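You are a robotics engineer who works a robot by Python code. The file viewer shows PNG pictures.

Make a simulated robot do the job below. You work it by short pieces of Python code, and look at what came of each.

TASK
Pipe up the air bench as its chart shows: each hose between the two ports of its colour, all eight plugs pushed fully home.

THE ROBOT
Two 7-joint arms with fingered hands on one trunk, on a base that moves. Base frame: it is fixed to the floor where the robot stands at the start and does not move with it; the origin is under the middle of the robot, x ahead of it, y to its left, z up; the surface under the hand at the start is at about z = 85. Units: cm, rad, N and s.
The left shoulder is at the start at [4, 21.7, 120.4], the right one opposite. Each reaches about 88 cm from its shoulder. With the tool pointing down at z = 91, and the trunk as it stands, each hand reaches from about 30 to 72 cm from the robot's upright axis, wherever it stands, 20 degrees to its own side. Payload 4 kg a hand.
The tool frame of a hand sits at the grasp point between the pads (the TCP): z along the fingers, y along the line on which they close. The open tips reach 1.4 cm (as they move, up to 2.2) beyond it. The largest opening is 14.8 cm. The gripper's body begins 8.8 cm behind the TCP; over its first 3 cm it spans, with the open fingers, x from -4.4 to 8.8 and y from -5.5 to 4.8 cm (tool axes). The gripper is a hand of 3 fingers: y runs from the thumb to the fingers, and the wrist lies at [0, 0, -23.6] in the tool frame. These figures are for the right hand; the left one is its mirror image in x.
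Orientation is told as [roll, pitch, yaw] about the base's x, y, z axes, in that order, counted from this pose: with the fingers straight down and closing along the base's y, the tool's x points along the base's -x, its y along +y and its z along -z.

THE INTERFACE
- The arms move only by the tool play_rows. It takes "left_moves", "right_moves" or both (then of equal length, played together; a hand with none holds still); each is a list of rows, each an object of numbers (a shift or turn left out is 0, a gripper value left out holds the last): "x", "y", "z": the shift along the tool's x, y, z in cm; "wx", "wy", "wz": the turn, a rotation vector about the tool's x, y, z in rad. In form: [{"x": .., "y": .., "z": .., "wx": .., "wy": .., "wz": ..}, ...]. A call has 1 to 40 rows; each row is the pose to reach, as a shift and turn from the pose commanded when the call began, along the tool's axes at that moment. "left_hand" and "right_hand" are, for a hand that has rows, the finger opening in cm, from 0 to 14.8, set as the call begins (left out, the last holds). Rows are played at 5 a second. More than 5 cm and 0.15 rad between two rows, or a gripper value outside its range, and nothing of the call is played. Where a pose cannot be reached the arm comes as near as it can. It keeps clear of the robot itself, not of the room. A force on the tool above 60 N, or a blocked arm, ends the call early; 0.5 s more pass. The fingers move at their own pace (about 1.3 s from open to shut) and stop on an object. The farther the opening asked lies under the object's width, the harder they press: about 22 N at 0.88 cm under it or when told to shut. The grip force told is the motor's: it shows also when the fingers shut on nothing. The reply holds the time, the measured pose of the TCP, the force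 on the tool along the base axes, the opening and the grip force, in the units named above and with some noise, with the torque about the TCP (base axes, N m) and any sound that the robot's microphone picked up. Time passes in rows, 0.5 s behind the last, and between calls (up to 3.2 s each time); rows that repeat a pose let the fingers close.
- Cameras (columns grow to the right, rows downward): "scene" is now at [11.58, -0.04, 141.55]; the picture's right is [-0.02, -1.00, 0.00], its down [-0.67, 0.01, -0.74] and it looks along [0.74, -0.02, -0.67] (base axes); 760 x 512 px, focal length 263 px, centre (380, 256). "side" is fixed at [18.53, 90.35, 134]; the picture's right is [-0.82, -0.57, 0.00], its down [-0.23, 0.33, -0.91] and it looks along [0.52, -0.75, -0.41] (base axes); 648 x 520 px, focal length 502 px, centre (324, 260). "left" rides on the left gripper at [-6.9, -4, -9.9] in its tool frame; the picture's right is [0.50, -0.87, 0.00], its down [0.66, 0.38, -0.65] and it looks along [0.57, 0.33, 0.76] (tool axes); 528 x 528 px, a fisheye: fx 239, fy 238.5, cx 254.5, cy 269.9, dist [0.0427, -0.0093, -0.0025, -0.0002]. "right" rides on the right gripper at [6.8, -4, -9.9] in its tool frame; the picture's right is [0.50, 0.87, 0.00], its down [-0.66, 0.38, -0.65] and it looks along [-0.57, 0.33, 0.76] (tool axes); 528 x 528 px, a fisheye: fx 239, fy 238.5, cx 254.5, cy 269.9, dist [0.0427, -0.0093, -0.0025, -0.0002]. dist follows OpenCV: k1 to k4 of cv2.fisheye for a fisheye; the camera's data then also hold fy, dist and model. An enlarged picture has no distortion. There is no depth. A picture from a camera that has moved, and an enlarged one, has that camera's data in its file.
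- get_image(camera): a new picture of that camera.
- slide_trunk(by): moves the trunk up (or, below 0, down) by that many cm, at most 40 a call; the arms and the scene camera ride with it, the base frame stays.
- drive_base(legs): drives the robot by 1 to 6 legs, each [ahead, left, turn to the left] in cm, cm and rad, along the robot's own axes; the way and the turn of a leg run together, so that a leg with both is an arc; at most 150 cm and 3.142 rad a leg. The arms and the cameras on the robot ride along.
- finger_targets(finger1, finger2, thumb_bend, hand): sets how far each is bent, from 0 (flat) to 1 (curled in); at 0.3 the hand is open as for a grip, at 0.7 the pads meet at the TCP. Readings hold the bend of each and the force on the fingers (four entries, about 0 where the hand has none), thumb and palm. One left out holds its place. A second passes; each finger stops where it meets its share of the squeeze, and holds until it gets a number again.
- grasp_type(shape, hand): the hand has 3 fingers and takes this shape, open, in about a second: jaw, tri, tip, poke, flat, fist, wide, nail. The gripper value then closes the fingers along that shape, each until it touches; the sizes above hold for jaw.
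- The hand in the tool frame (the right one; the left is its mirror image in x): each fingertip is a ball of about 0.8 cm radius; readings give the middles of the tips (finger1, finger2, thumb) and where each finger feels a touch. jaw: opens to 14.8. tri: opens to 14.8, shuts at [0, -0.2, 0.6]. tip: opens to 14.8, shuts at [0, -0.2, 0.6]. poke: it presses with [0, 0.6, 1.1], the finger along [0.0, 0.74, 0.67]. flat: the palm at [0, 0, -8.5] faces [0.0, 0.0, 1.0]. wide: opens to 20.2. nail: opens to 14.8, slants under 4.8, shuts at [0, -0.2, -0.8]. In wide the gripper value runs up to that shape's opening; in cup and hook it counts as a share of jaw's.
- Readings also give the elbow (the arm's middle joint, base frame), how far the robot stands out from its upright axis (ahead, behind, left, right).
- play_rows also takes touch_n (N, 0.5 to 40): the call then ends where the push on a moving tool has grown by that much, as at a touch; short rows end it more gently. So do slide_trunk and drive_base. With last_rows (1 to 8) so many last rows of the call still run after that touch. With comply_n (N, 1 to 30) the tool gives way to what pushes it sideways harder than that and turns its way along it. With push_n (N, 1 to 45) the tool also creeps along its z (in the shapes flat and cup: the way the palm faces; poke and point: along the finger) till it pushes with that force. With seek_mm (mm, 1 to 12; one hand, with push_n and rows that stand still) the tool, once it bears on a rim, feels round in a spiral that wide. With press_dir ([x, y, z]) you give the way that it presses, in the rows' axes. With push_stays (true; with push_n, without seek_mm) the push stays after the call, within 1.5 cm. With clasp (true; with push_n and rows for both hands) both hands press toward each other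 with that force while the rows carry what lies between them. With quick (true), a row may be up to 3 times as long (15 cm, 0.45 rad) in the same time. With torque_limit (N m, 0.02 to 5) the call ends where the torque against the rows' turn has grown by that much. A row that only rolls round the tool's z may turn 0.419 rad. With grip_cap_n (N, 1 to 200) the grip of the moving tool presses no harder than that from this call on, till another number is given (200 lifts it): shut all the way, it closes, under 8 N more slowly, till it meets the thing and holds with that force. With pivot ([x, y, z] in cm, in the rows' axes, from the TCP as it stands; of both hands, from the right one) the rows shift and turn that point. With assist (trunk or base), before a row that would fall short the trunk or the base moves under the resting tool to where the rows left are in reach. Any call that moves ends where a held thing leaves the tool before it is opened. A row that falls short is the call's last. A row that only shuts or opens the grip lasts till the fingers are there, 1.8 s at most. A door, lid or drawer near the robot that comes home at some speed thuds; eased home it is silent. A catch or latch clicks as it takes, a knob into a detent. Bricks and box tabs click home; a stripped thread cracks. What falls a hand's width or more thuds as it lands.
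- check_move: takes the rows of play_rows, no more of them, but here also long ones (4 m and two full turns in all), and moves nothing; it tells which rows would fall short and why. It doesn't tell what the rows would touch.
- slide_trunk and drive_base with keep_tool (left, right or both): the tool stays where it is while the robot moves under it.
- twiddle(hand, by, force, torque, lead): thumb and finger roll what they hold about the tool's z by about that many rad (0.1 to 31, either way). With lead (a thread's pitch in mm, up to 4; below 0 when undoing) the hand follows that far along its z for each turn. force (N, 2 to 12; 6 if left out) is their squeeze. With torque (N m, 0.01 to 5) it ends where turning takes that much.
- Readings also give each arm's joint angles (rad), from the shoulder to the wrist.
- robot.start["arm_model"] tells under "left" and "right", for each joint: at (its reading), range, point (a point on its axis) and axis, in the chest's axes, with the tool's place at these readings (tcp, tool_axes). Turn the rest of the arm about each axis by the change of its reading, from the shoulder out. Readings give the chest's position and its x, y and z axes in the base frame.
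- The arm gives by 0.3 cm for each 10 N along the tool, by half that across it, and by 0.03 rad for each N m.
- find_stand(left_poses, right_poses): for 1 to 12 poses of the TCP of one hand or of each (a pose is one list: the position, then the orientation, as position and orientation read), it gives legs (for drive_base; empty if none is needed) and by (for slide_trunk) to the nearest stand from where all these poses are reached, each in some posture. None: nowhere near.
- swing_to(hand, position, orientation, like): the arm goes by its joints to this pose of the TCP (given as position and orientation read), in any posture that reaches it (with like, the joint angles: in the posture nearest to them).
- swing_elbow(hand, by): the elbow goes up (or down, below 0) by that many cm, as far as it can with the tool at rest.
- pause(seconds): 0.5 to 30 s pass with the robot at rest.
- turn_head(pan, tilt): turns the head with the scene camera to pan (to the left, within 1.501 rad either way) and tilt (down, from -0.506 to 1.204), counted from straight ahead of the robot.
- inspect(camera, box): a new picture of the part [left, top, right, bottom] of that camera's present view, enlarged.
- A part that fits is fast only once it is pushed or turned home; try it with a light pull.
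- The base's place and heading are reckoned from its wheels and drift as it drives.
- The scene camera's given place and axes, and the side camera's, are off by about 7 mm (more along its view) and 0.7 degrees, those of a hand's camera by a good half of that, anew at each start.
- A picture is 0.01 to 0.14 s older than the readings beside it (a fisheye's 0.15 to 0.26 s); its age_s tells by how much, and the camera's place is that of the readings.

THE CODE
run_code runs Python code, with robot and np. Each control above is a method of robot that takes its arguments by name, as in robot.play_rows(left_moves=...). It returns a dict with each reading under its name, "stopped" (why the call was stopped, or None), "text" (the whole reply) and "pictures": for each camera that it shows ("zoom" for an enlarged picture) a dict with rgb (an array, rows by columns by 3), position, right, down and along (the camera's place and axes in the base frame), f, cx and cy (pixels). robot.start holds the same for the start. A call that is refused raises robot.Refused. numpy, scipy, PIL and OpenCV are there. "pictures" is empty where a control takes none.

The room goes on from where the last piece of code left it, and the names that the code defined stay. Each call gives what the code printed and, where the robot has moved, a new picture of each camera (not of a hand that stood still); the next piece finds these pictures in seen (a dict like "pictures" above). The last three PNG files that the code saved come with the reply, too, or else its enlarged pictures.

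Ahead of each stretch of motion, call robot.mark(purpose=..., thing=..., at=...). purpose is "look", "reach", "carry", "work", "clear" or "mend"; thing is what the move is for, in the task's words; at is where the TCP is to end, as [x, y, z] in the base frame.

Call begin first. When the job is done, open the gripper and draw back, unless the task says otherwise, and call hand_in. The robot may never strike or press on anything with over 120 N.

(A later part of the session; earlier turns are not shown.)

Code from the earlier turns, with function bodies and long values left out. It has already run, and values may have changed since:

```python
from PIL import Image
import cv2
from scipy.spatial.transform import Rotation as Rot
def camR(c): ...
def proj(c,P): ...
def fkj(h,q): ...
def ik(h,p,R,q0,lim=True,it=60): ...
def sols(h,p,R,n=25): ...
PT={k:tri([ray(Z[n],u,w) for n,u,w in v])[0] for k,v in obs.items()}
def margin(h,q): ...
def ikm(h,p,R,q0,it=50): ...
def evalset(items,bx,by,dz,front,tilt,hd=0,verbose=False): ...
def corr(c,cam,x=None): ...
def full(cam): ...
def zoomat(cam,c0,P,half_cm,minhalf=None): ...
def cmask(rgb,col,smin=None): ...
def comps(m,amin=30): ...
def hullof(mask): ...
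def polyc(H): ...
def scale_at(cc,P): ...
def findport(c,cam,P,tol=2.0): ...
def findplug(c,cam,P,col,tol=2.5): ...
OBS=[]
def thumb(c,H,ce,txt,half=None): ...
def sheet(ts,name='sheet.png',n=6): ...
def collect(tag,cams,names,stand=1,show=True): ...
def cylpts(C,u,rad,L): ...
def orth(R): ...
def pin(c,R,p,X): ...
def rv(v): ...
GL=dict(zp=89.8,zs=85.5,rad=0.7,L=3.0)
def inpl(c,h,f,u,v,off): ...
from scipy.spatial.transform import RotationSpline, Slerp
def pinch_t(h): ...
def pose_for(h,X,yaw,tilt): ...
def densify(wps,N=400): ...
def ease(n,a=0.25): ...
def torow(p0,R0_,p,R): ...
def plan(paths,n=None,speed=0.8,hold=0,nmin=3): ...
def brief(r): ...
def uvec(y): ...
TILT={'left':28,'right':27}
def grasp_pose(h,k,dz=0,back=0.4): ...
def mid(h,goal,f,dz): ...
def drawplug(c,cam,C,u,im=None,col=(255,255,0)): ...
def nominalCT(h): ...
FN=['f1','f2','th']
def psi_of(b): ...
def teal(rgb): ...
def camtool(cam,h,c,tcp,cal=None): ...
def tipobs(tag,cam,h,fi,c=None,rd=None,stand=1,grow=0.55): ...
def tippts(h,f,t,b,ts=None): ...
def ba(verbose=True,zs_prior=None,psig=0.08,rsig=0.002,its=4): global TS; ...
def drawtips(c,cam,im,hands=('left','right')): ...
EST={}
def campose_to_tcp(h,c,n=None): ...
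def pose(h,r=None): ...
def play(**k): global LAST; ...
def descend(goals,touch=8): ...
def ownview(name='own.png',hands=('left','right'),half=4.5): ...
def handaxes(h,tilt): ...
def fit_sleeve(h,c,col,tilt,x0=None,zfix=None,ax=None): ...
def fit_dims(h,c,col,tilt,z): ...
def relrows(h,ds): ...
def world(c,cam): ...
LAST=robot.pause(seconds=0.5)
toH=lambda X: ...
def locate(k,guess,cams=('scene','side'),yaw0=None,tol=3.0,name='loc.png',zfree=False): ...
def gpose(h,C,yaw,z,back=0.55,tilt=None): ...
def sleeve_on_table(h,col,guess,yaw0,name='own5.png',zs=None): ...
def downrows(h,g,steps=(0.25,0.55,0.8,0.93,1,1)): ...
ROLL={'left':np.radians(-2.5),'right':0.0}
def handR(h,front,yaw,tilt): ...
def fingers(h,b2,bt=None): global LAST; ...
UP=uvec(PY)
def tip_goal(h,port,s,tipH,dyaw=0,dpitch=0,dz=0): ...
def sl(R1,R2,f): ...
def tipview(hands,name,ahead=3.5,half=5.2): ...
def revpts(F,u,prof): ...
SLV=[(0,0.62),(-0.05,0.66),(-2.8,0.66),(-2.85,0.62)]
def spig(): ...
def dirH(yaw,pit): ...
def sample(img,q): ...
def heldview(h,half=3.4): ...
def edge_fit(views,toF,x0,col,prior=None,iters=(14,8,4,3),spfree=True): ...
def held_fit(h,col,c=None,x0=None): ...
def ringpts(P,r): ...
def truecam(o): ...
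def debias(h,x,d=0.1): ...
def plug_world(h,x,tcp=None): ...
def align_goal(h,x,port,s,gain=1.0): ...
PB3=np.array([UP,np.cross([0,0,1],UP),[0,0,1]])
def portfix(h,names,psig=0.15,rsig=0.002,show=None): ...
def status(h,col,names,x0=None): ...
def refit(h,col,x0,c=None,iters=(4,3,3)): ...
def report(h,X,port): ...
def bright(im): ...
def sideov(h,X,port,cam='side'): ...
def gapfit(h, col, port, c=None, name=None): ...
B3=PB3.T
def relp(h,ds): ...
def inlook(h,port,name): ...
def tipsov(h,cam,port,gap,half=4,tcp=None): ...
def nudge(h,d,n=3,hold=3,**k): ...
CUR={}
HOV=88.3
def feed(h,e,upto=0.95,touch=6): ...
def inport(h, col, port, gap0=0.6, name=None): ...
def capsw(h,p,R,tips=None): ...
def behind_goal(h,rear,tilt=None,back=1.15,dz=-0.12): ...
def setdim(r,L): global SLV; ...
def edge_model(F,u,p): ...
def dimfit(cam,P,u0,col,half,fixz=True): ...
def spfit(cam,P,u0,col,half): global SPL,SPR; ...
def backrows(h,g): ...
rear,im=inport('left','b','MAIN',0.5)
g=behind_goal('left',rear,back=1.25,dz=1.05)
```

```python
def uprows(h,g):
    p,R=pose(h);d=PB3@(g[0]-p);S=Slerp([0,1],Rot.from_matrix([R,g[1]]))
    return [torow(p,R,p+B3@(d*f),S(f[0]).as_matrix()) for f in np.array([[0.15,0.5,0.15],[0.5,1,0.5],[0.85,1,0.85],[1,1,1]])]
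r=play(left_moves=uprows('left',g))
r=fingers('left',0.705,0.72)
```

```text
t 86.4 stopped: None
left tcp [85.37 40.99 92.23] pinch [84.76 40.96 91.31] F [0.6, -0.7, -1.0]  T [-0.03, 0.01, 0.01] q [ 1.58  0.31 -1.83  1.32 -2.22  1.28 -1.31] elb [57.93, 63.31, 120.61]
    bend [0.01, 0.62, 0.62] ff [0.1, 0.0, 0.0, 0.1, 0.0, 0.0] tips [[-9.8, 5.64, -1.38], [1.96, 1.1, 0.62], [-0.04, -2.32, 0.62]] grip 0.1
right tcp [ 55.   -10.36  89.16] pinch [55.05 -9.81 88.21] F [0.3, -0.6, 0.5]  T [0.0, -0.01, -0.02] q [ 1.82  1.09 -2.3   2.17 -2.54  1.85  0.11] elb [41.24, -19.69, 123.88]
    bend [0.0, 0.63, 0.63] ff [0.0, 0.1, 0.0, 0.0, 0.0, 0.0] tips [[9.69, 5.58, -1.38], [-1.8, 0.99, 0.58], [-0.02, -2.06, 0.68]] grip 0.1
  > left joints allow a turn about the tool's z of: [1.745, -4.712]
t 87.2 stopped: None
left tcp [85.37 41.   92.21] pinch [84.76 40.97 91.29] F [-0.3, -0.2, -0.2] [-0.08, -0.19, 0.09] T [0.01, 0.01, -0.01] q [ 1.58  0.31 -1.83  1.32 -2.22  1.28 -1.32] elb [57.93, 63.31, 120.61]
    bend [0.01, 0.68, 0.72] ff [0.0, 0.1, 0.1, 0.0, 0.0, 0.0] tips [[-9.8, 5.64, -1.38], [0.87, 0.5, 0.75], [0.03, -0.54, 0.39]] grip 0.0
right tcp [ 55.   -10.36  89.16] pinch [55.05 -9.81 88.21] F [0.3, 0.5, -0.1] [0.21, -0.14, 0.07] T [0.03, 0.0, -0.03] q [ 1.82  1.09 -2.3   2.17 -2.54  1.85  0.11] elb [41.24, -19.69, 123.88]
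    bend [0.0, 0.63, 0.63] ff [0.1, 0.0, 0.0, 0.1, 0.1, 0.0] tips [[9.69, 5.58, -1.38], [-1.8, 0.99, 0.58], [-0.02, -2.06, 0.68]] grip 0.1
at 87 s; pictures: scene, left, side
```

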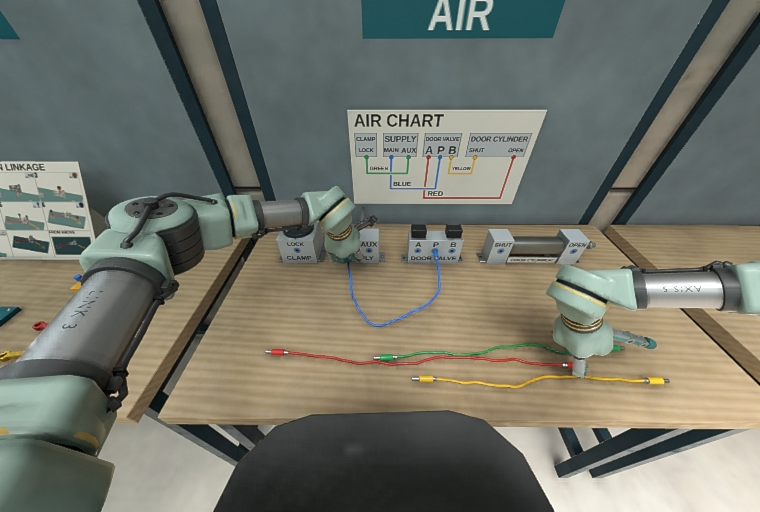

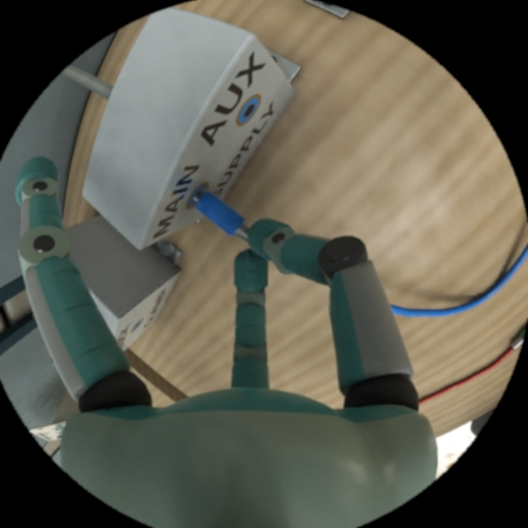

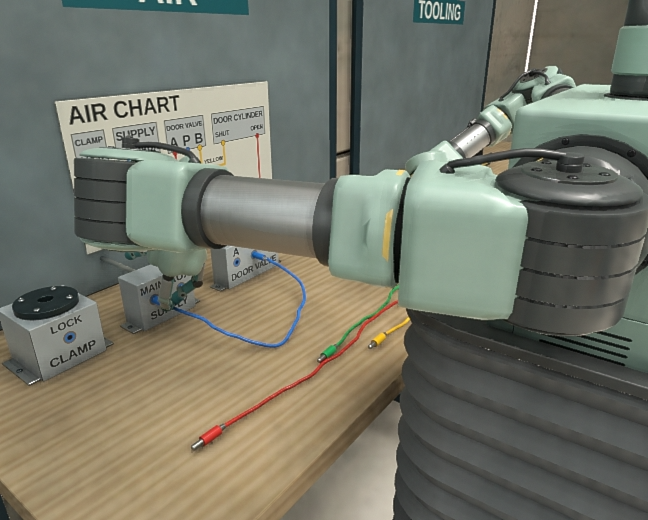

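```python
def capsrel(h,port,names):
    ts=portfix(h,names);p,R=EST[h]
    nom=[PB3@(c-PT[port]) for c in capsw(h,p,R)];act=[PB3@(c-PT[port]) for c in capsw(h,p,R,LAST[h+'_fingertips'][1:])]
    print('caps nominal',nom,'as read',act);return np.mean(nom,0)
m=capsrel('left','MAIN',['AUX'])
Image.fromarray(np.hstack([tipsov('left','left','MAIN',0.5)[:520],tipsov('left','side','MAIN',0.5,tcp=EST['left'])])).save('t21.png')
```

```text
left ports ['AUX'] pose fix [0.01 0.03 0.11] [ 0.06 -0.03  0.05] res 0.26
caps nominal [array([-4.4 ,  0.87,  1.08]), array([-4.74, -0.72,  1.23])] as read [array([-4.94,  0.75,  0.7 ]), array([-4.85, -0.88,  1.18])]
f2 cap centre [-4.95  0.73  0.6 ]
th cap centre [-4.86 -0.9   1.08]
at 87 s; pictures: t21.png
```

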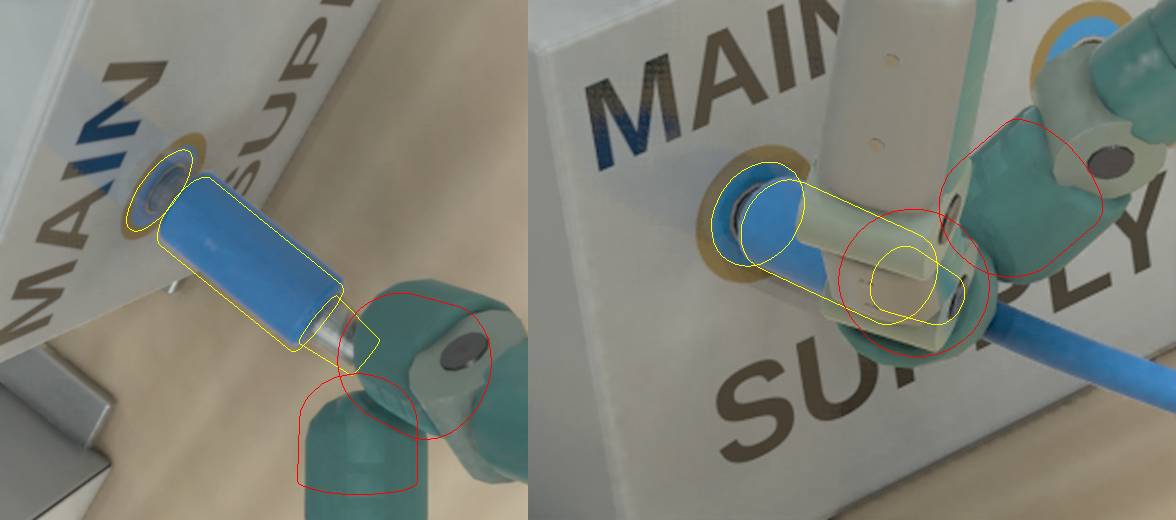

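```python
EST.clear()
def pushrows(h,fwd,lat,dz,stroke=1.3,slope=0.5):
    ds=[[fwd*0.15,lat*0.5,dz*0.35],[fwd*0.4,lat,dz*0.75],[fwd*0.7,lat,dz],[fwd,lat,dz]]
    for s in np.arange(0.22,stroke+0.1,0.22): s=min(s,stroke);ds.append([fwd+s,lat,dz+slope*max(0,s-0.15)])
    return relp(h,ds+[ds[-1]]*3)
robot.mark(purpose='work',thing='blue plug into SUPPLY MAIN',at=[86.9,41.0,91.7])
r=play(left_moves=pushrows('left',0.7,0.12,-0.88),touch_n=26)
Image.fromarray(np.hstack([tipsov('left','left','MAIN',0.1)[:520],tipsov('left','side','MAIN',0.1)])).save('t22.png')
```

```text
t 90.0 stopped: None
left tcp [86.84 40.86 91.93] pinch [86.22 40.83 91.02] F [-13.3, 1.2, 1.3] [-13.21, 1.34, 0.78] T [0.02, 0.14, 0.04] q [ 1.56  0.27 -1.82  1.2  -2.17  1.27 -1.4 ] elb [58.71, 61.65, 119.75]
    bend [0.01, 0.68, 0.72] ff [0.1, 8.6, 0.0, 0.1, 6.1, 0.1] tips [[-9.8, 5.64, -1.38], [1.04, 0.49, 0.66], [-0.03, -0.42, 0.39]] grip 7.7
right tcp [ 54.94 -10.27  89.26] pinch [54.99 -9.72 88.31] F [0.3, -0.5, 0.4] [-0.13, 0.21, -0.18] T [0.0, 0.01, 0.02] q [ 1.82  1.08 -2.3   2.16 -2.54  1.85  0.11] elb [41.29, -19.5, 123.88]
    bend [0.0, 0.63, 0.63] ff [0.0, 0.0, 0.0, 0.1, 0.0, 0.0] tips [[9.69, 5.58, -1.38], [-1.8, 0.99, 0.58], [-0.02, -2.06, 0.68]] grip 0.1
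  > left_touch: [-, [0.62, 0.39, 1.16], [0.1, -0.18, 1.0]]
  > left joints allow a turn about the tool's z of: [1.571, -4.712]
f2 cap centre [-3.79  0.68  0.31]
th cap centre [-3.41 -0.94  0.8 ]
at 90 s; pictures: scene, left, side, t22.png
```

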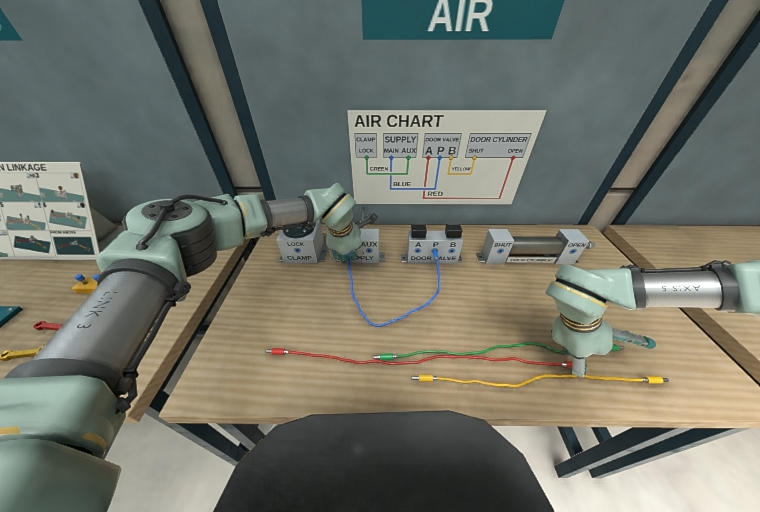

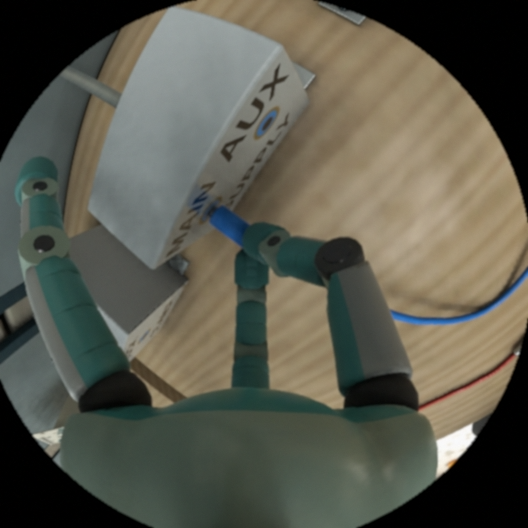

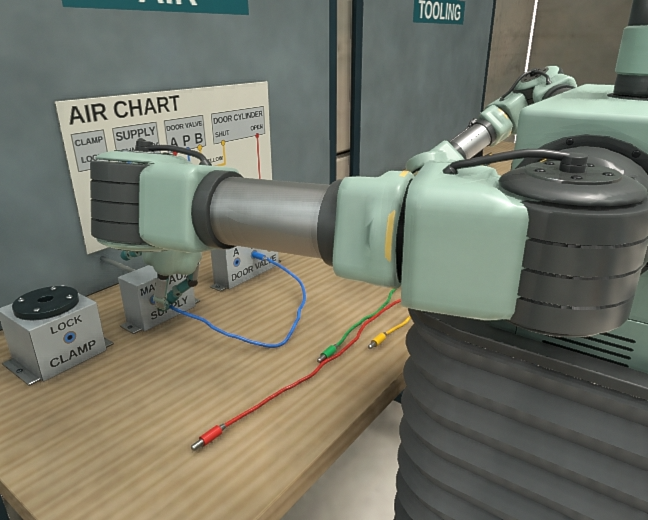

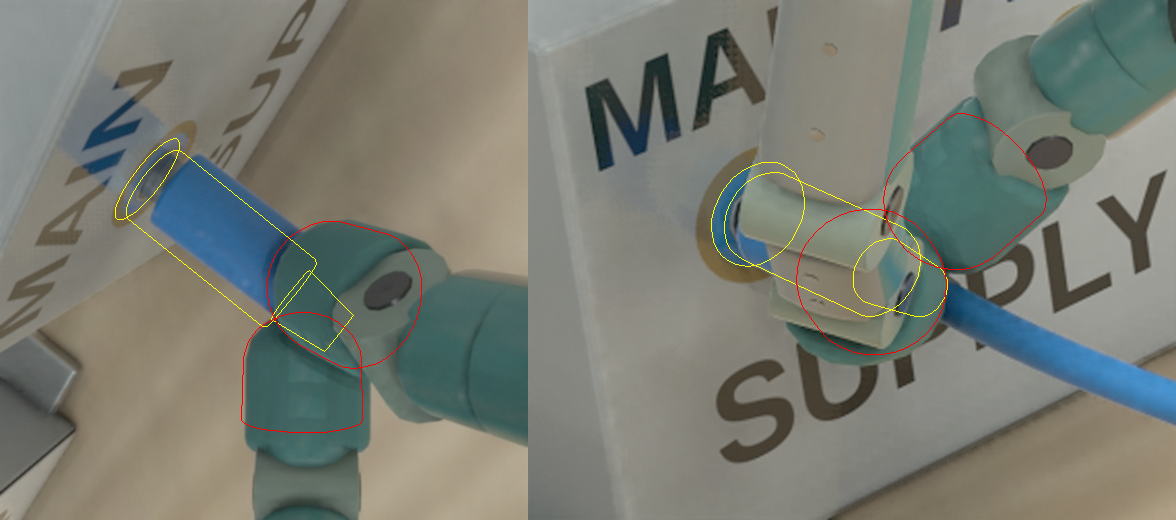

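```python
r=nudge('left',[0.65,0.12,0.15],n=4,touch_n=14)
Image.fromarray(np.hstack([tipsov('left','left','MAIN',0.1)[:520],tipsov('left','side','MAIN',0.1)])).save('t23.png')
```

```text
t 91.6 stopped: None
left tcp [87.47 41.02 92.12] pinch [86.85 40.99 91.21] F [-13.1, 0.4, 2.6] [-11.51, 1.28, 2.61] T [0.04, 0.15, 0.07] q [ 1.56  0.26 -1.81  1.16 -2.15  1.26 -1.43] elb [58.89, 61.25, 120.2]
    bend [0.01, 0.67, 0.71] ff [0.0, 12.4, 0.1, 0.0, 6.2, 0.0] tips [[-9.8, 5.64, -1.38], [1.28, 0.36, 0.67], [0.01, -0.57, 0.52]] grip 9.3
right tcp [ 54.92 -10.3   89.25] pinch [54.97 -9.75 88.3 ] F [0.7, 0.3, -1.2] [0.08, 0.03, 0.41] T [0.01, -0.02, 0.0] q [ 1.82  1.09 -2.3   2.16 -2.54  1.85  0.11] elb [41.29, -19.5, 123.88]
    bend [0.0, 0.63, 0.63] ff [0.0, 0.0, 0.0, 0.0, 0.0, 0.0] tips [[9.69, 5.58, -1.38], [-1.8, 0.99, 0.58], [-0.02, -2.06, 0.68]] grip 0.1
  > left_touch: [-, [0.92, 0.32, 1.26], [0.38, -0.54, 1.25]]
  > left joints allow a turn about the tool's z of: [1.571, -4.712]
  > heard: snap
f2 cap centre [-3.4   0.88  0.47]
th cap centre [-2.82 -0.86  0.92]
at 92 s; pictures: scene, left, side, t23.png
```

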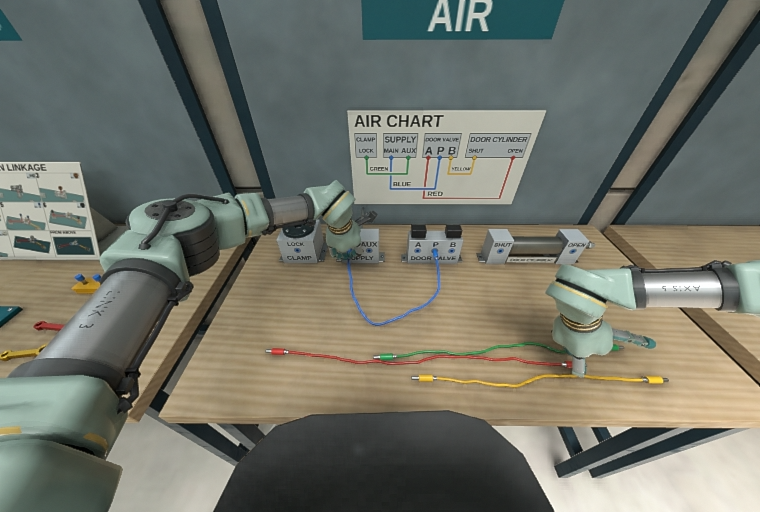

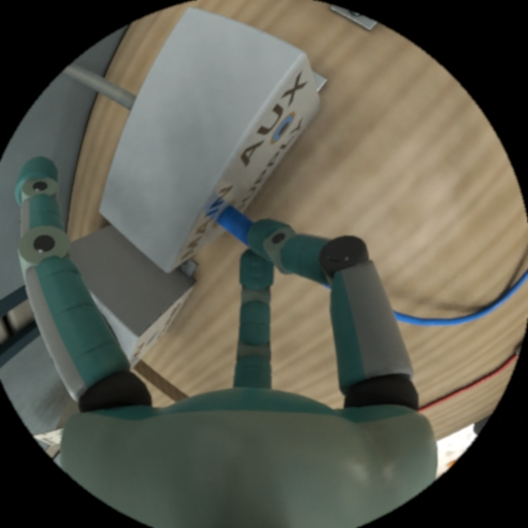

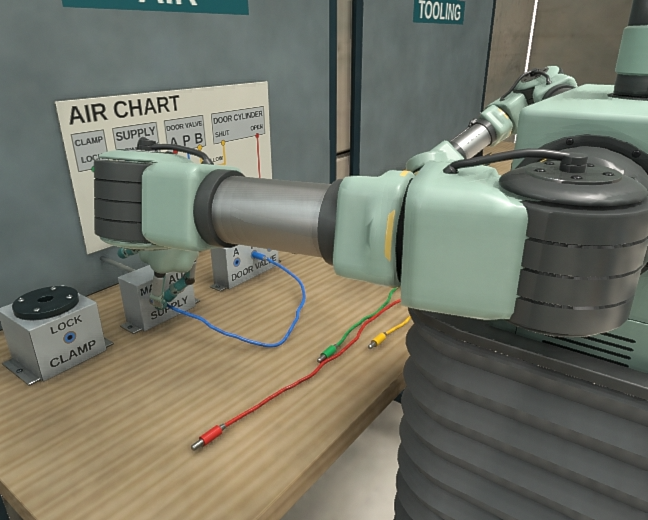

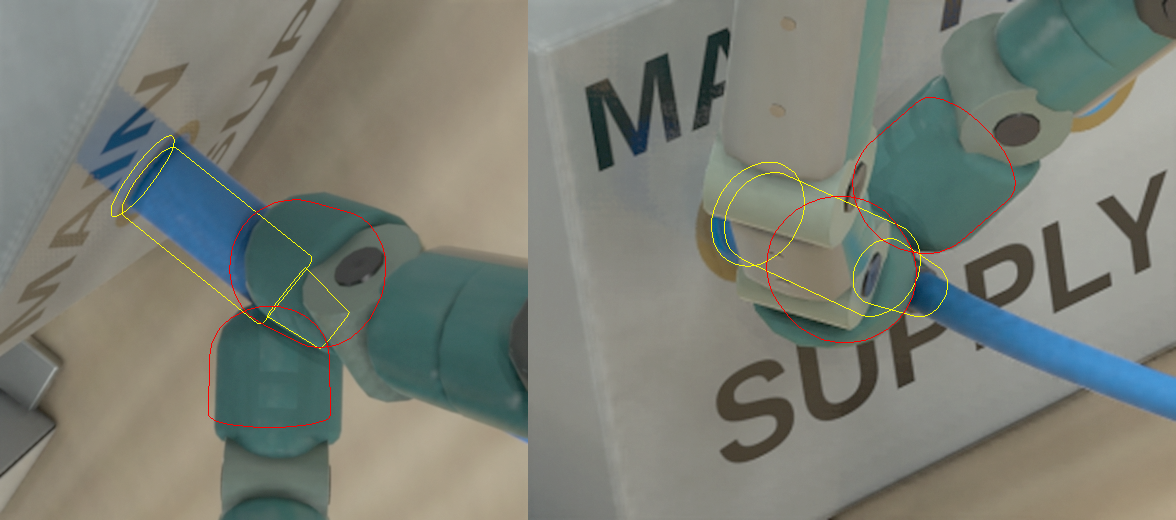

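```python
TILT['left']=36
g=gpose('left',CUR['rL'][0]+[0.25,0,0],CUR['rL'][1],HOV,back=0.45)
robot.mark(purpose='clear',thing='blue plug in MAIN',at=[float(v) for v in pose('left')[0]-UP*3+[0,0,3.5]])
r=fingers('left',0.635)
p,R=pose('left')
wp=[(p-UP*2.5+[0,0,3.5],R),(p*0.45+g[0]*0.55+[0,0,6],sl(R,g[1],0.6)),(g[0]+[0.3,-0.3,3],g[1]),g]
mv=plan({'left':wp},speed=0.8)
print(len(mv['left_moves']),robot.check_move(**mv)['text'])
```

```text
t 92.9 stopped: None
left tcp [88.   40.95 92.25] pinch [87.39 40.92 91.33] F [-0.2, 0.5, 0.1] [-3.28, 0.15, 0.65] T [0.03, -0.02, -0.01] q [ 1.56  0.26 -1.81  1.16 -2.16  1.25 -1.43] elb [58.94, 61.55, 120.05]
    bend [0.01, 0.63, 0.63] ff [0.0, 0.0, 0.1, 0.1, 0.0, 0.1] tips [[-9.8, 5.64, -1.38], [1.84, 0.98, 0.72], [-0.01, -2.11, 0.67]] grip 0.0
right tcp [ 55.05 -10.27  89.13] pinch [55.1  -9.72 88.18] F [-0.1, -0.3, 0.4] [-0.04, 0.19, -0.12] T [-0.01, -0.04, -0.03] q [ 1.82  1.09 -2.3   2.17 -2.54  1.85  0.11] elb [41.23, -19.83, 123.91]
    bend [0.0, 0.63, 0.63] ff [0.0, 0.0, 0.0, 0.1, 0.1, 0.0] tips [[9.69, 5.58, -1.38], [-1.8, 0.99, 0.58], [-0.02, -2.06, 0.68]] grip 0.0
19 every row is in reach
left fingertips at the last pose, as now bent (base frame): [[60.7, 64.2, 96.9], [58.7, 55.6, 87.9], [62.2, 55.3, 88.1]]
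at 93 s; pictures: scene, left, side
```

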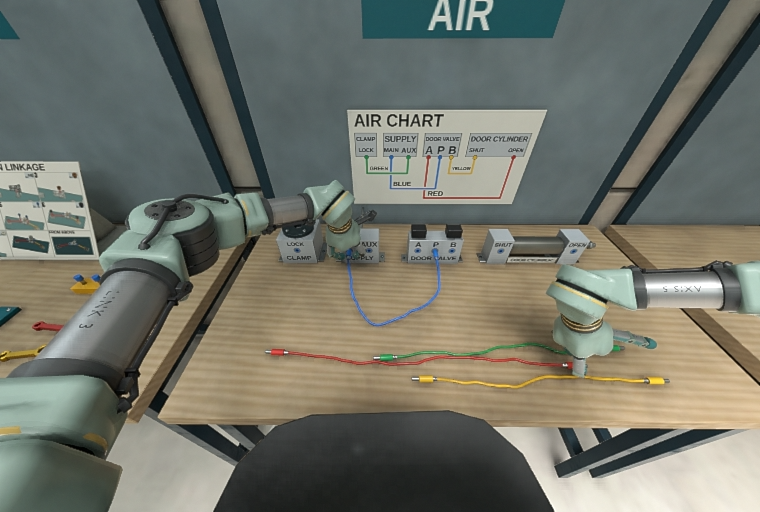

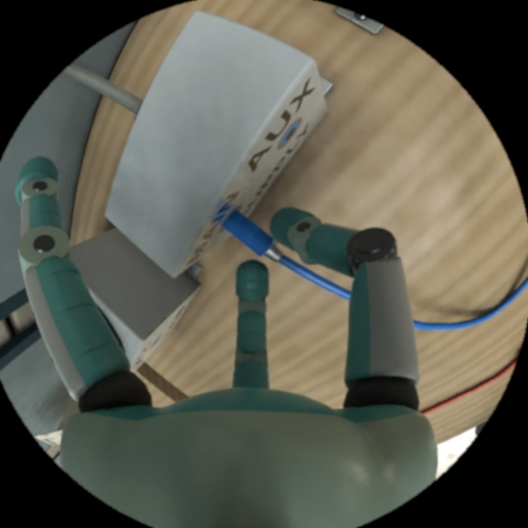

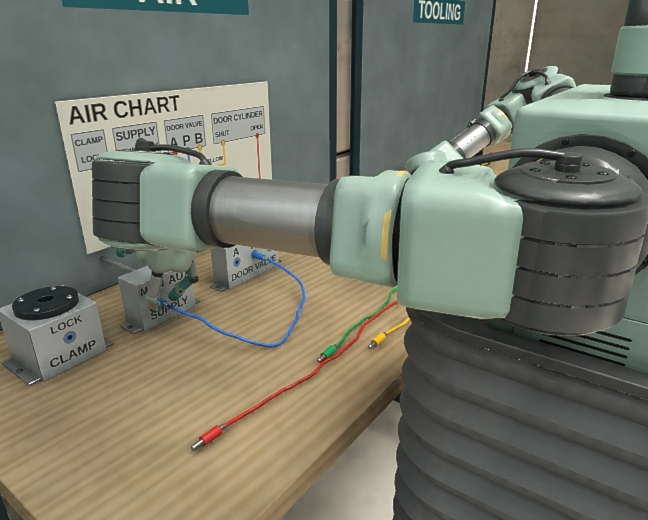

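```python
robot.mark(purpose='reach',thing='red hose, left plug',at=[float(v) for v in g[0]])
r=play(**mv)
```

```text
t 97.0 stopped: None
left tcp [60.41 55.92 89.11] pinch [60.42 55.52 88.08] F [-0.7, -0.6, -1.0]  T [-0.01, 0.04, 0.01] q [ 1.6   0.41 -2.08  2.02 -2.57  2.17  0.32] elb [57.42, 67.08, 121.07]
    bend [0.01, 0.63, 0.63] ff [0.1, 0.0, 0.0, 0.0, 0.1, 0.0] tips [[-9.8, 5.64, -1.38], [1.84, 0.98, 0.72], [-0.01, -2.11, 0.67]] grip 0.0
right tcp [ 55.04 -10.27  89.11] pinch [55.09 -9.72 88.16] F [-0.4, 0.1, 0.2]  T [-0.02, 0.0, 0.05] q [ 1.8   1.08 -2.3   2.16 -2.55  1.84  0.12] elb [41.36, -19.45, 124.06]
    bend [0.0, 0.63, 0.63] ff [0.0, 0.1, 0.0, 0.0, 0.0, 0.1] tips [[9.69, 5.58, -1.38], [-1.8, 0.99, 0.58], [-0.02, -2.06, 0.68]] grip 0.1
  > left joints allow a turn about the tool's z of: [3.665, -2.967]
at 97 s; pictures: scene, left, side
```

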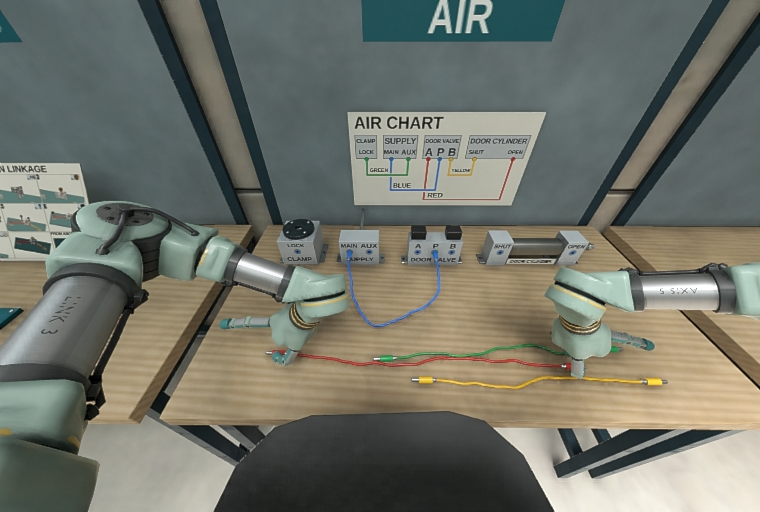

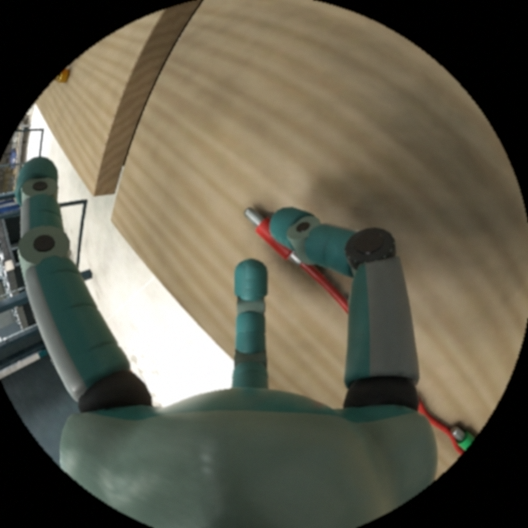

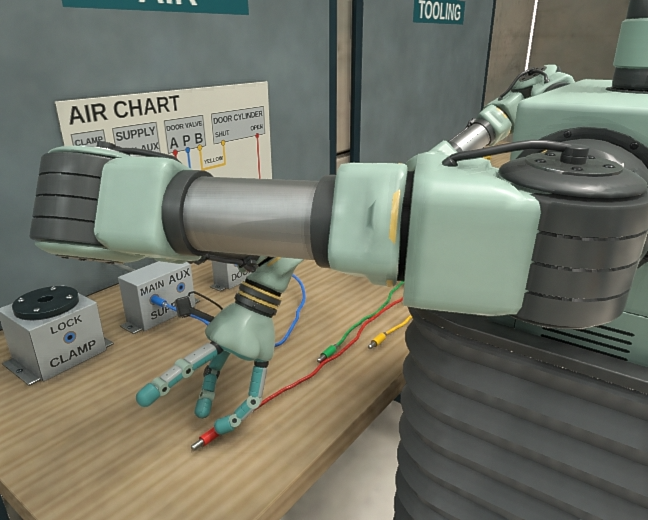

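```python
def seat(port,col,cam,half=3.2):
    c=zoomat(cam,full(cam),PT[port]-1.2*UP,half,minhalf=10)
    if c is None: return None
    cc=world(c,cam);R=camR(cc);p=cc['position'];toF=lambda x:(PT[port]+B3@x[:3],B3@dirH(x[3],x[4]))
    x,sd,res,ims=edge_fit([(c,R,p)],toF,[-0.1,0,0,0,0],col,lambda x:np.r_[x[1:3]*15,x[3:]*30],iters=(12,6,3),spfree=False)
    print(port,cam,'front',x[:3],np.degrees(x[3:]),round(res,2));return bright(c['rgb'][:512,:600])
ims=[seat('MAIN','b','side'),seat('P','b','side'),seat('MAIN','b','scene'),seat('P','b','scene')]
Image.fromarray(np.vstack([np.hstack(ims[:2]),np.hstack(ims[2:])])).save('seat1.png')
def on_table(h,col,guess,yaw0):
    C,y,_=sleeve_on_table(h,col,guess,yaw0)
    c=zoomat(h,full(h),C+uvec(y)*0.6,4.2);cc=world(c,h);R=camR(cc);p=cc['position']
    toF=lambda x:(np.array([x[0],x[1],x[3]])+uvec(x[2])*1.43,uvec(x[2]))
    x,sd,res,ims=edge_fit([(c,R,p)],toF,[C[0],C[1],y,85.71],col,lambda x:np.array([(x[3]-85.71)*60]),iters=(10,5,3))
    p,R=EST[h];print('   edge fit',x[[0,1,3]],round(np.degrees(x[2]),1),'res',round(res,2))
    return np.array([x[0],x[1],85.71]),x[2],ims[0]
GL.update(rad=0.665,L=2.85,zs=85.71)
Cl,yl,il=on_table('left','r',CUR['rL'][0]+[0.25,0,0],CUR['rL'][1]);Cr,yr,ir=on_table('right','r',*CUR['rR'])
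Image.fromarray(np.hstack([il,ir])).save('h_r.png')
```

```text
MAIN side front [0.01 0.01 0.02] [-0.18  0.54] 0.36
P side front [-0.04 -0.    0.29] [ -0.05 -10.57] 0.25
MAIN scene front [0.13 0.04 0.02] [-0.15  3.84] 0.37
P scene front [-0.07  0.04  0.01] [1.12 2.03] 0.47
left sleeve [60.9  55.75 85.71] 87.8 res 3.2 12 pinch now [60.69 55.53 88.09]
   edge fit [60.52 56.03 84.93] 85.4 res 0.15
right sleeve [ 55.05 -10.    85.71] -95.5 res 0.6 12 pinch now [55.   -9.78 88.11]
   edge fit [ 55.03 -10.    85.71] -94.5 res 0.2
at 97 s; pictures: seat1.png, h_r.png
```

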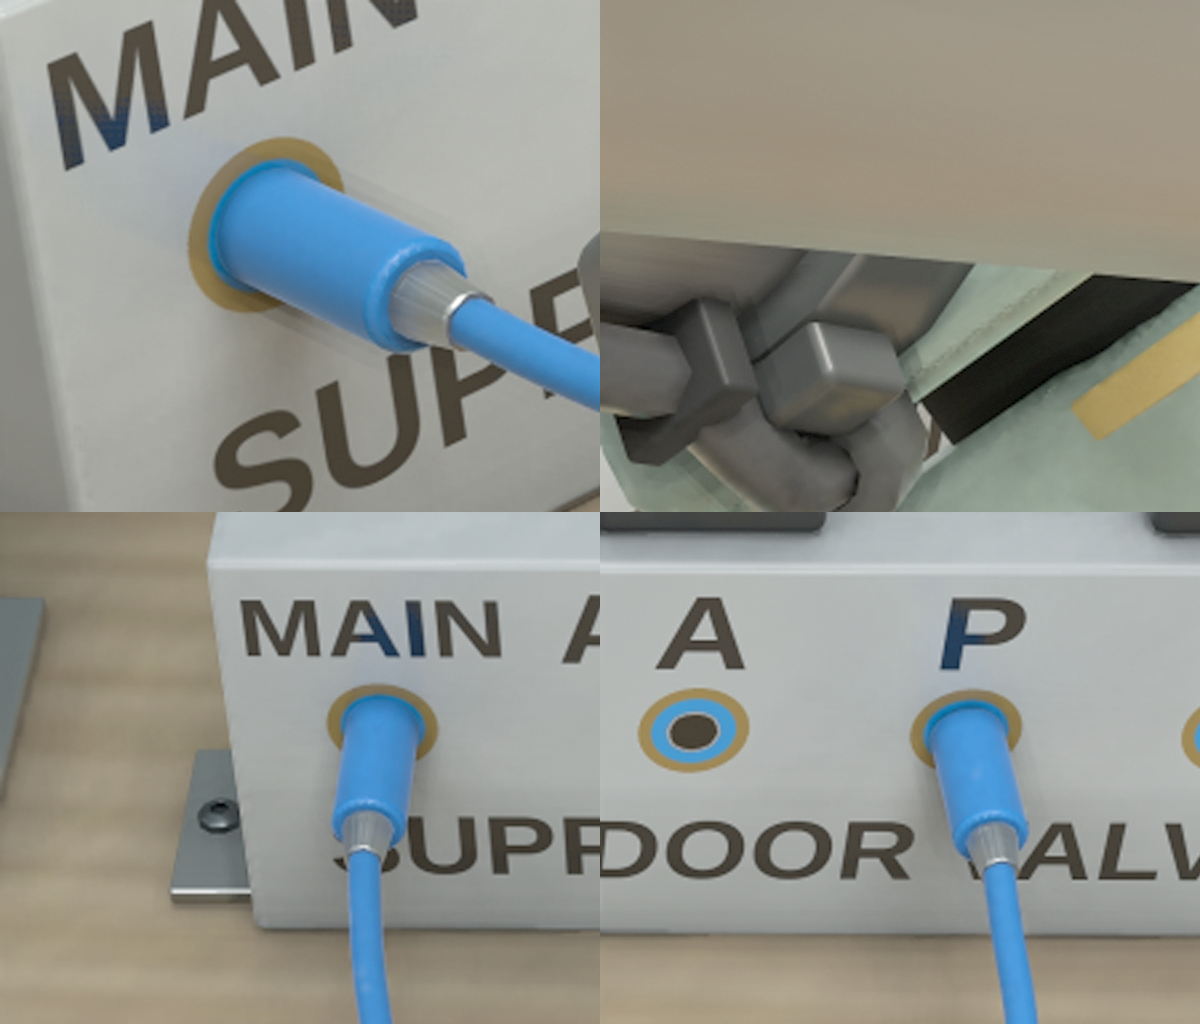

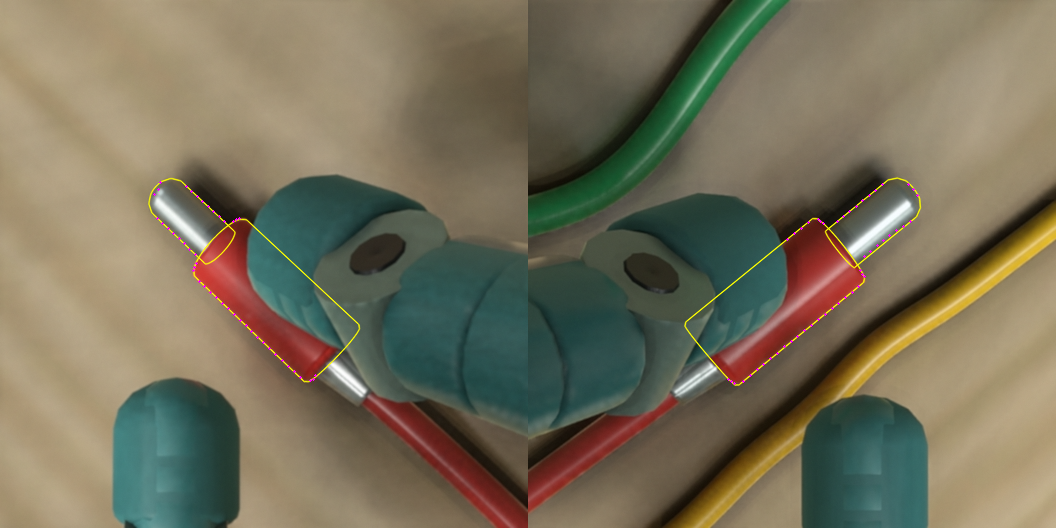

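```python
def on_table_free(h,col,C,y):
    c=zoomat(h,full(h),C+uvec(y)*0.6,4.2);cc=world(c,h);R=camR(cc);p=cc['position']
    toF=lambda x:(np.array([x[0],x[1],x[3]])+uvec(x[2])*1.43,uvec(x[2]))
    x,sd,res,ims=edge_fit([(c,R,p)],toF,[C[0],C[1],y,85.71],col,None,iters=(10,5,3));print(h,x,sd,res,c['position'],c['f'],c['age_s']);return x
on_table_free('left','r',np.array([60.85,55.8,85.71]),np.radians(85.5));on_table_free('right','r',Cr,yr)
def tipsworld(h,cam,P,half=6):
    a=zoomat(cam,full(cam),P,half,minhalf=15);cc=world(a,cam);im=bright(cc['rgb']).copy();p,R=campose_to_tcp(h,full(h))
    for fi in (0,1,2):
        X,_=tippts(h,FN[fi],LAST[h+'_fingertips'][fi],LAST[h+'_bend'][fi]);X=p+X@R.T
        cv2.polylines(im,[cv2.convexHull(np.round(pin(cc,camR(cc),cc['position'],X)-.5).astype(np.int32))],True,(255,0,0),1)
    C_,y_=CUR['rL'];cv2.polylines(im,[cv2.convexHull(np.round(pin(cc,camR(cc),cc['position'],revpts(C_+uvec(y_)*1.43,uvec(y_),SLV))-.5).astype(np.int32))],True,(255,255,0),1)
    return im[:512]
Image.fromarray(np.hstack([tipsworld('left','side',CUR['rL'][0]+[0,0,2]),tipsworld('left','scene',CUR['rL'][0]+[0,0,2])])).save('w1.png')
print(LAST['text'])
```

```text
left [60.53 56.02  1.49 84.94] [0.02 0.01 0.   0.04] 0.21473683974946903 [66.86 52.84 99.72] 907.4 0.245
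right [ 55.01 -10.    -1.65  85.67] [0.02 0.01 0.   0.04] 0.19550071600122892 [61.87 -9.95 99.66] 953.1 0.215
time_s: 97.0
left_position: [60.41, 55.92, 89.11]
left_orientation: [0.308, -0.558, 0.897]
left_wrist_force: [-0.7, -0.6, -1.0]
left_wrist_torque: [-0.01, 0.04, 0.01]
left_finger_gap: 11.09
left_grasp_force: 0.0
left_shape: fingers
left_bend: [0.01, 0.63, 0.63]
left_finger forces: [0.1, 0.0, 0.0, 0.0, 0.1, 0.0]
left_fingertips: [[-9.8, 5.64, -1.38], [1.84, 0.98, 0.72], [-0.01, -2.11, 0.67]]
left_joint angles: [1.597, 0.414, -2.077, 2.025, -2.574, 2.175, 0.316]
left_elbow: [57.42, 67.08, 121.07]
right_position: [55.04, -10.27, 89.11]
right_orientation: [0.248, 0.404, 2.059]
right_wrist_force: [-0.4, 0.1, 0.2]
right_wrist_torque: [-0.02, 0.0, 0.05]
right_finger_gap: 11.09
right_grasp_force: 0.1
right_shape: fingers
right_bend: [0.0, 0.63, 0.63]
right_finger forces: [0.0, 0.1, 0.0, 0.0, 0.0, 0.1]
right_fingertips: [[9.69, 5.58, -1.38], [-1.8, 0.99, 0.58], [-0.02, -2.06, 0.68]]
right_joint angles: [1.799, 1.084, -2.297, 2.159, -2.546, 1.838, 0.12]
right_elbow: [41.36, -19.45, 124.06]
left joints allow a turn about the tool's z of: [3.665, -2.967]
trunk travel left (down, up): [-38.2, 12.4]
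robot x, y, heading: [18.84, 33.37, -0.001]
stands out: [50.6, 27.6, 41.0, 60.8]
chest position: [19.26, 33.28, 121.58]
chest axes: [[1.0, -0.0032, -0.0043], [0.0032, 1.0, 0.0011], [0.0043, -0.0011, 1.0]]
head pan, tilt: [-0.019, 0.735]
at 97 s; pictures: w1.png
```

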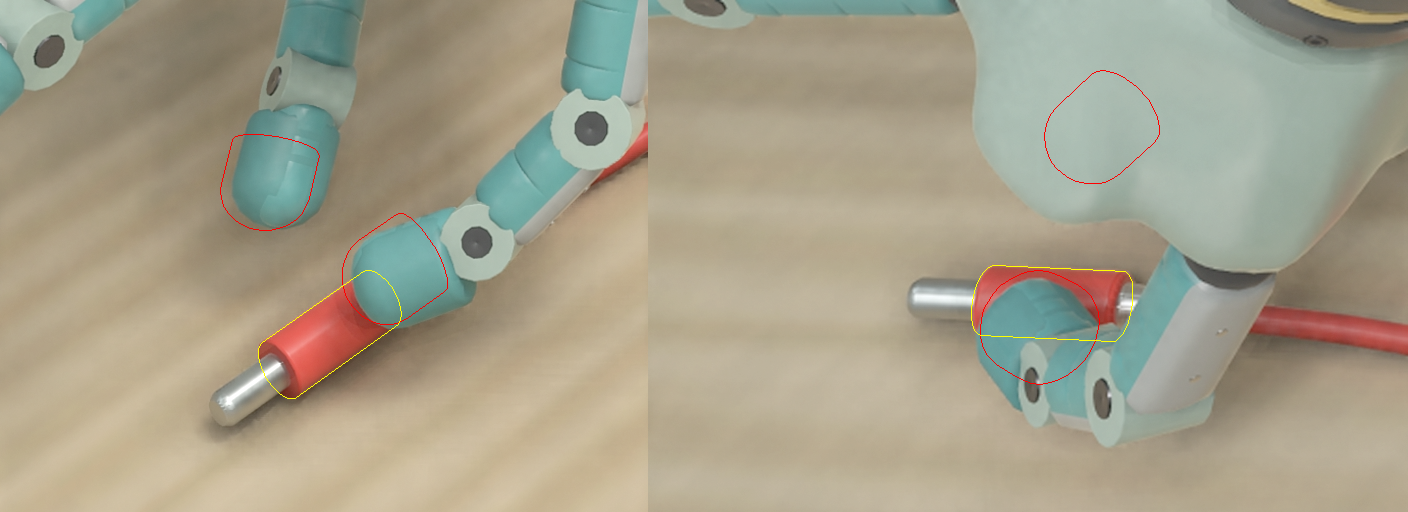

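```python
c=zoomat('left',full('left'),np.array([60.5,56.5,85.7]),4.2);cc=world(c,'left');im=cc['rgb'].copy();u=uvec(np.radians(85.6))
for C_,col in [(np.array([60.53,56.01,85.55]),(255,255,0))]:
    for prof in (SLV,spig()): cv2.polylines(im,[cv2.convexHull(np.round(pin(cc,camR(cc),cc['position'],revpts(C_+u*1.43,u,prof))-.5).astype(np.int32))],True,col,1)
im=drawtips(c,'left',im,('left',))
c2=full('left');print({k:v for k,v in c2.items() if k!='rgb'},{k:v for k,v in c.items() if k!='rgb'})
print(Rot.from_matrix(campose_to_tcp('left',c2)[1]@pose('left',LAST)[1].T).as_rotvec()*1000)
new=collect('hov_r',['left'],['MAIN','AUX','LOCK','A','yL'],show=False);print([o['name'] for o in new])
for o in new:
    cc2=corr(o['c'],'left');print(o['name'],(o['uv']-proj(cc2,PT[o['name']]))/cc2['f']*1000)
del OBS[len(OBS)-len(new):]
Image.fromarray(im).resize((1056,1056)).save('w2.png')
```

```text
{'position': array([66.86, 52.84, 99.72]), 'right': array([ 0.47, -0.74, -0.49]), 'down': array([-0.72, -0.64,  0.28]), 'along': array([-0.52,  0.22, -0.83]), 'f': 239.0, 'cx': 254.5, 'cy': 269.9, 'fy': 238.5, 'dist': array([ 0.04, -0.01, -0.  , -0.  ]), 'model': 'fisheye', 'age_s': 0.245} {'position': array([66.86, 52.84, 99.72]), 'right': array([ 0.47, -0.74, -0.49]), 'down': array([-0.72, -0.64,  0.28]), 'along': array([-0.52,  0.22, -0.83]), 'f': 923.3, 'cx': 209.7, 'cy': 407.0, 'age_s': 0.245}
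[ 0.93 -2.24 -0.87]
[]
at 97 s; pictures: w2.png
```

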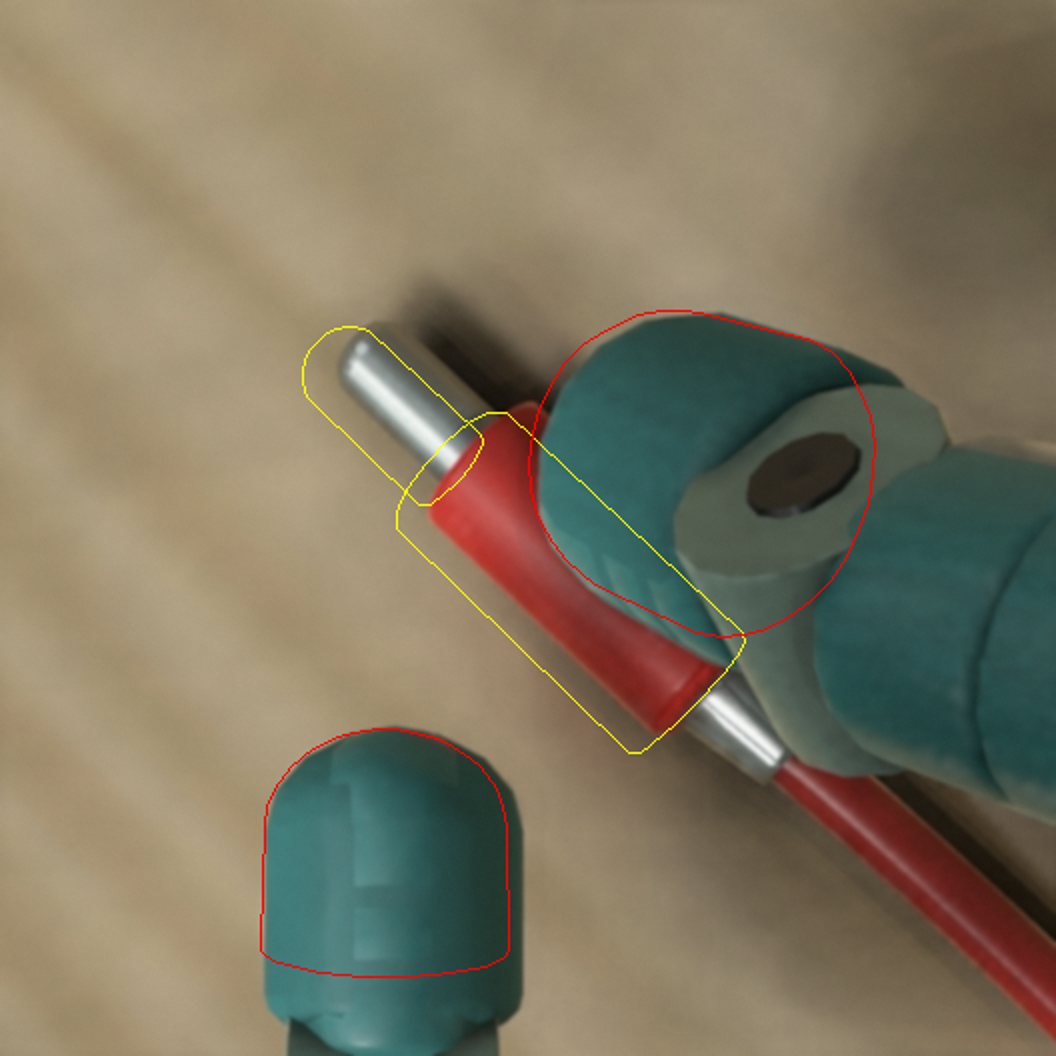

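```python
import inspect as _ins
names=['play','pose','plan','relrows','relp','gpose','on_table','sleeve_on_table','downrows','fingers','tip_goal','held_fit','refit','portfix','report','align_goal','feed','inport','behind_goal','uprows','capsrel','tipsov','pushrows','nudge','seat','locate','ownview','tipview','sideov','zoomat','handR','handaxes','pinch_t','campose_to_tcp','sl','torow']
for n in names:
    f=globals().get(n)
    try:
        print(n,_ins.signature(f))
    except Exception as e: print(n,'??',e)
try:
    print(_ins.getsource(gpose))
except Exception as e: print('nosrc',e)
print(TILT,ROLL,HOV,EST.keys())
for k,v in CUR.items(): print(k,v)
```

```text
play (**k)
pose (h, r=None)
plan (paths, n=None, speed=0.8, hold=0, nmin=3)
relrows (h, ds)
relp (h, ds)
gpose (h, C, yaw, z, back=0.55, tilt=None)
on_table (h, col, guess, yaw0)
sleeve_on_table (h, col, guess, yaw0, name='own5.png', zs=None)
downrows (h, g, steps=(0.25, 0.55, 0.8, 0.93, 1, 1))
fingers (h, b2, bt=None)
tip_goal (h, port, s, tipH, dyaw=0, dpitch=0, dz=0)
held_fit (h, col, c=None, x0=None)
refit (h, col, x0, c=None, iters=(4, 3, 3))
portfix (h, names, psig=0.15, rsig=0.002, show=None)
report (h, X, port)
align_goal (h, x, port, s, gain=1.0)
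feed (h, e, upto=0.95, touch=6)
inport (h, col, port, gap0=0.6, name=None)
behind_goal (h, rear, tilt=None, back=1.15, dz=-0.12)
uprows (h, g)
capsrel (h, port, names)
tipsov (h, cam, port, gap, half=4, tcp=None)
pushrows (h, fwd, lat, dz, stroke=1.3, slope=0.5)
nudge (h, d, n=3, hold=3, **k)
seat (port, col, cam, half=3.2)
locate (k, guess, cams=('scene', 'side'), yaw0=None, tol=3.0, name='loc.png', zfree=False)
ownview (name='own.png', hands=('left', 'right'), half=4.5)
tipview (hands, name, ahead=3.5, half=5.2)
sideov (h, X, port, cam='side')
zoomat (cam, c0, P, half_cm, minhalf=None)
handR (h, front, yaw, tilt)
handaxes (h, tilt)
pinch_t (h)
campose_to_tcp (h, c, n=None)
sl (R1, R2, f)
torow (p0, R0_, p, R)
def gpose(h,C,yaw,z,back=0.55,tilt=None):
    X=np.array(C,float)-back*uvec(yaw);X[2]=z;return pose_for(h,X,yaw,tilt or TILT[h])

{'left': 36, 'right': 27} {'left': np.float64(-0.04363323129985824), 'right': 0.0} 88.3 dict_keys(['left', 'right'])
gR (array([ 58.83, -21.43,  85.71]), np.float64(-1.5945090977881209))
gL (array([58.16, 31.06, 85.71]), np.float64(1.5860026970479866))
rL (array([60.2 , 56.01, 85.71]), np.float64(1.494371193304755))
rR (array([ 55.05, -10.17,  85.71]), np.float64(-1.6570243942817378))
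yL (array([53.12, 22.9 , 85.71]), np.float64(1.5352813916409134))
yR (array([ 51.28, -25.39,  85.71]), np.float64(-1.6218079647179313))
at 97 s; pictures: none, as the robot has not moved
```

```python
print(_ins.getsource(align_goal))
Cl,yl,i1=on_table('left','r',np.array([60.6,56.0,85.71]),np.radians(85.5))
Cr,yr,i2=on_table('right','r',np.array([55.03,-10.0,85.71]),np.radians(-94.5))
Image.fromarray(np.hstack([i1,i2])).save('o.png')
ims=[]
for h,C in(('left',Cl),('right',Cr)):
    ims.append(bright(full(h)['rgb']))
Image.fromarray(np.hstack(ims)).save('o2.png')
for h in ('left','right'):
    print(h,LAST[h+'_position'],LAST[h+'_orientation'],EST[h][0],LAST[h+'_fingertips'],LAST[h+'_force'])
```

```text
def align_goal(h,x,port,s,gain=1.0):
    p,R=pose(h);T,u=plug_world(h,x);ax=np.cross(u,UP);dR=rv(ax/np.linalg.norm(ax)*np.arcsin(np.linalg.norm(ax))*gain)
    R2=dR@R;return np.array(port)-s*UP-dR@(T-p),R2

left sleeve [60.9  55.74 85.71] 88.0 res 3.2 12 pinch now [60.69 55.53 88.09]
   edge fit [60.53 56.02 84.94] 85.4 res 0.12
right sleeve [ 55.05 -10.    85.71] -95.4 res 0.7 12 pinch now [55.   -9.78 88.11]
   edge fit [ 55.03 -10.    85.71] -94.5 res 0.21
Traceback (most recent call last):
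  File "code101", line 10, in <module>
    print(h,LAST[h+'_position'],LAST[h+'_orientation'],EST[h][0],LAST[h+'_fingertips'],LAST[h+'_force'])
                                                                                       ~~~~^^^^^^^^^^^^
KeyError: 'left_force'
at 97 s; pictures: o.png, o2.png
```

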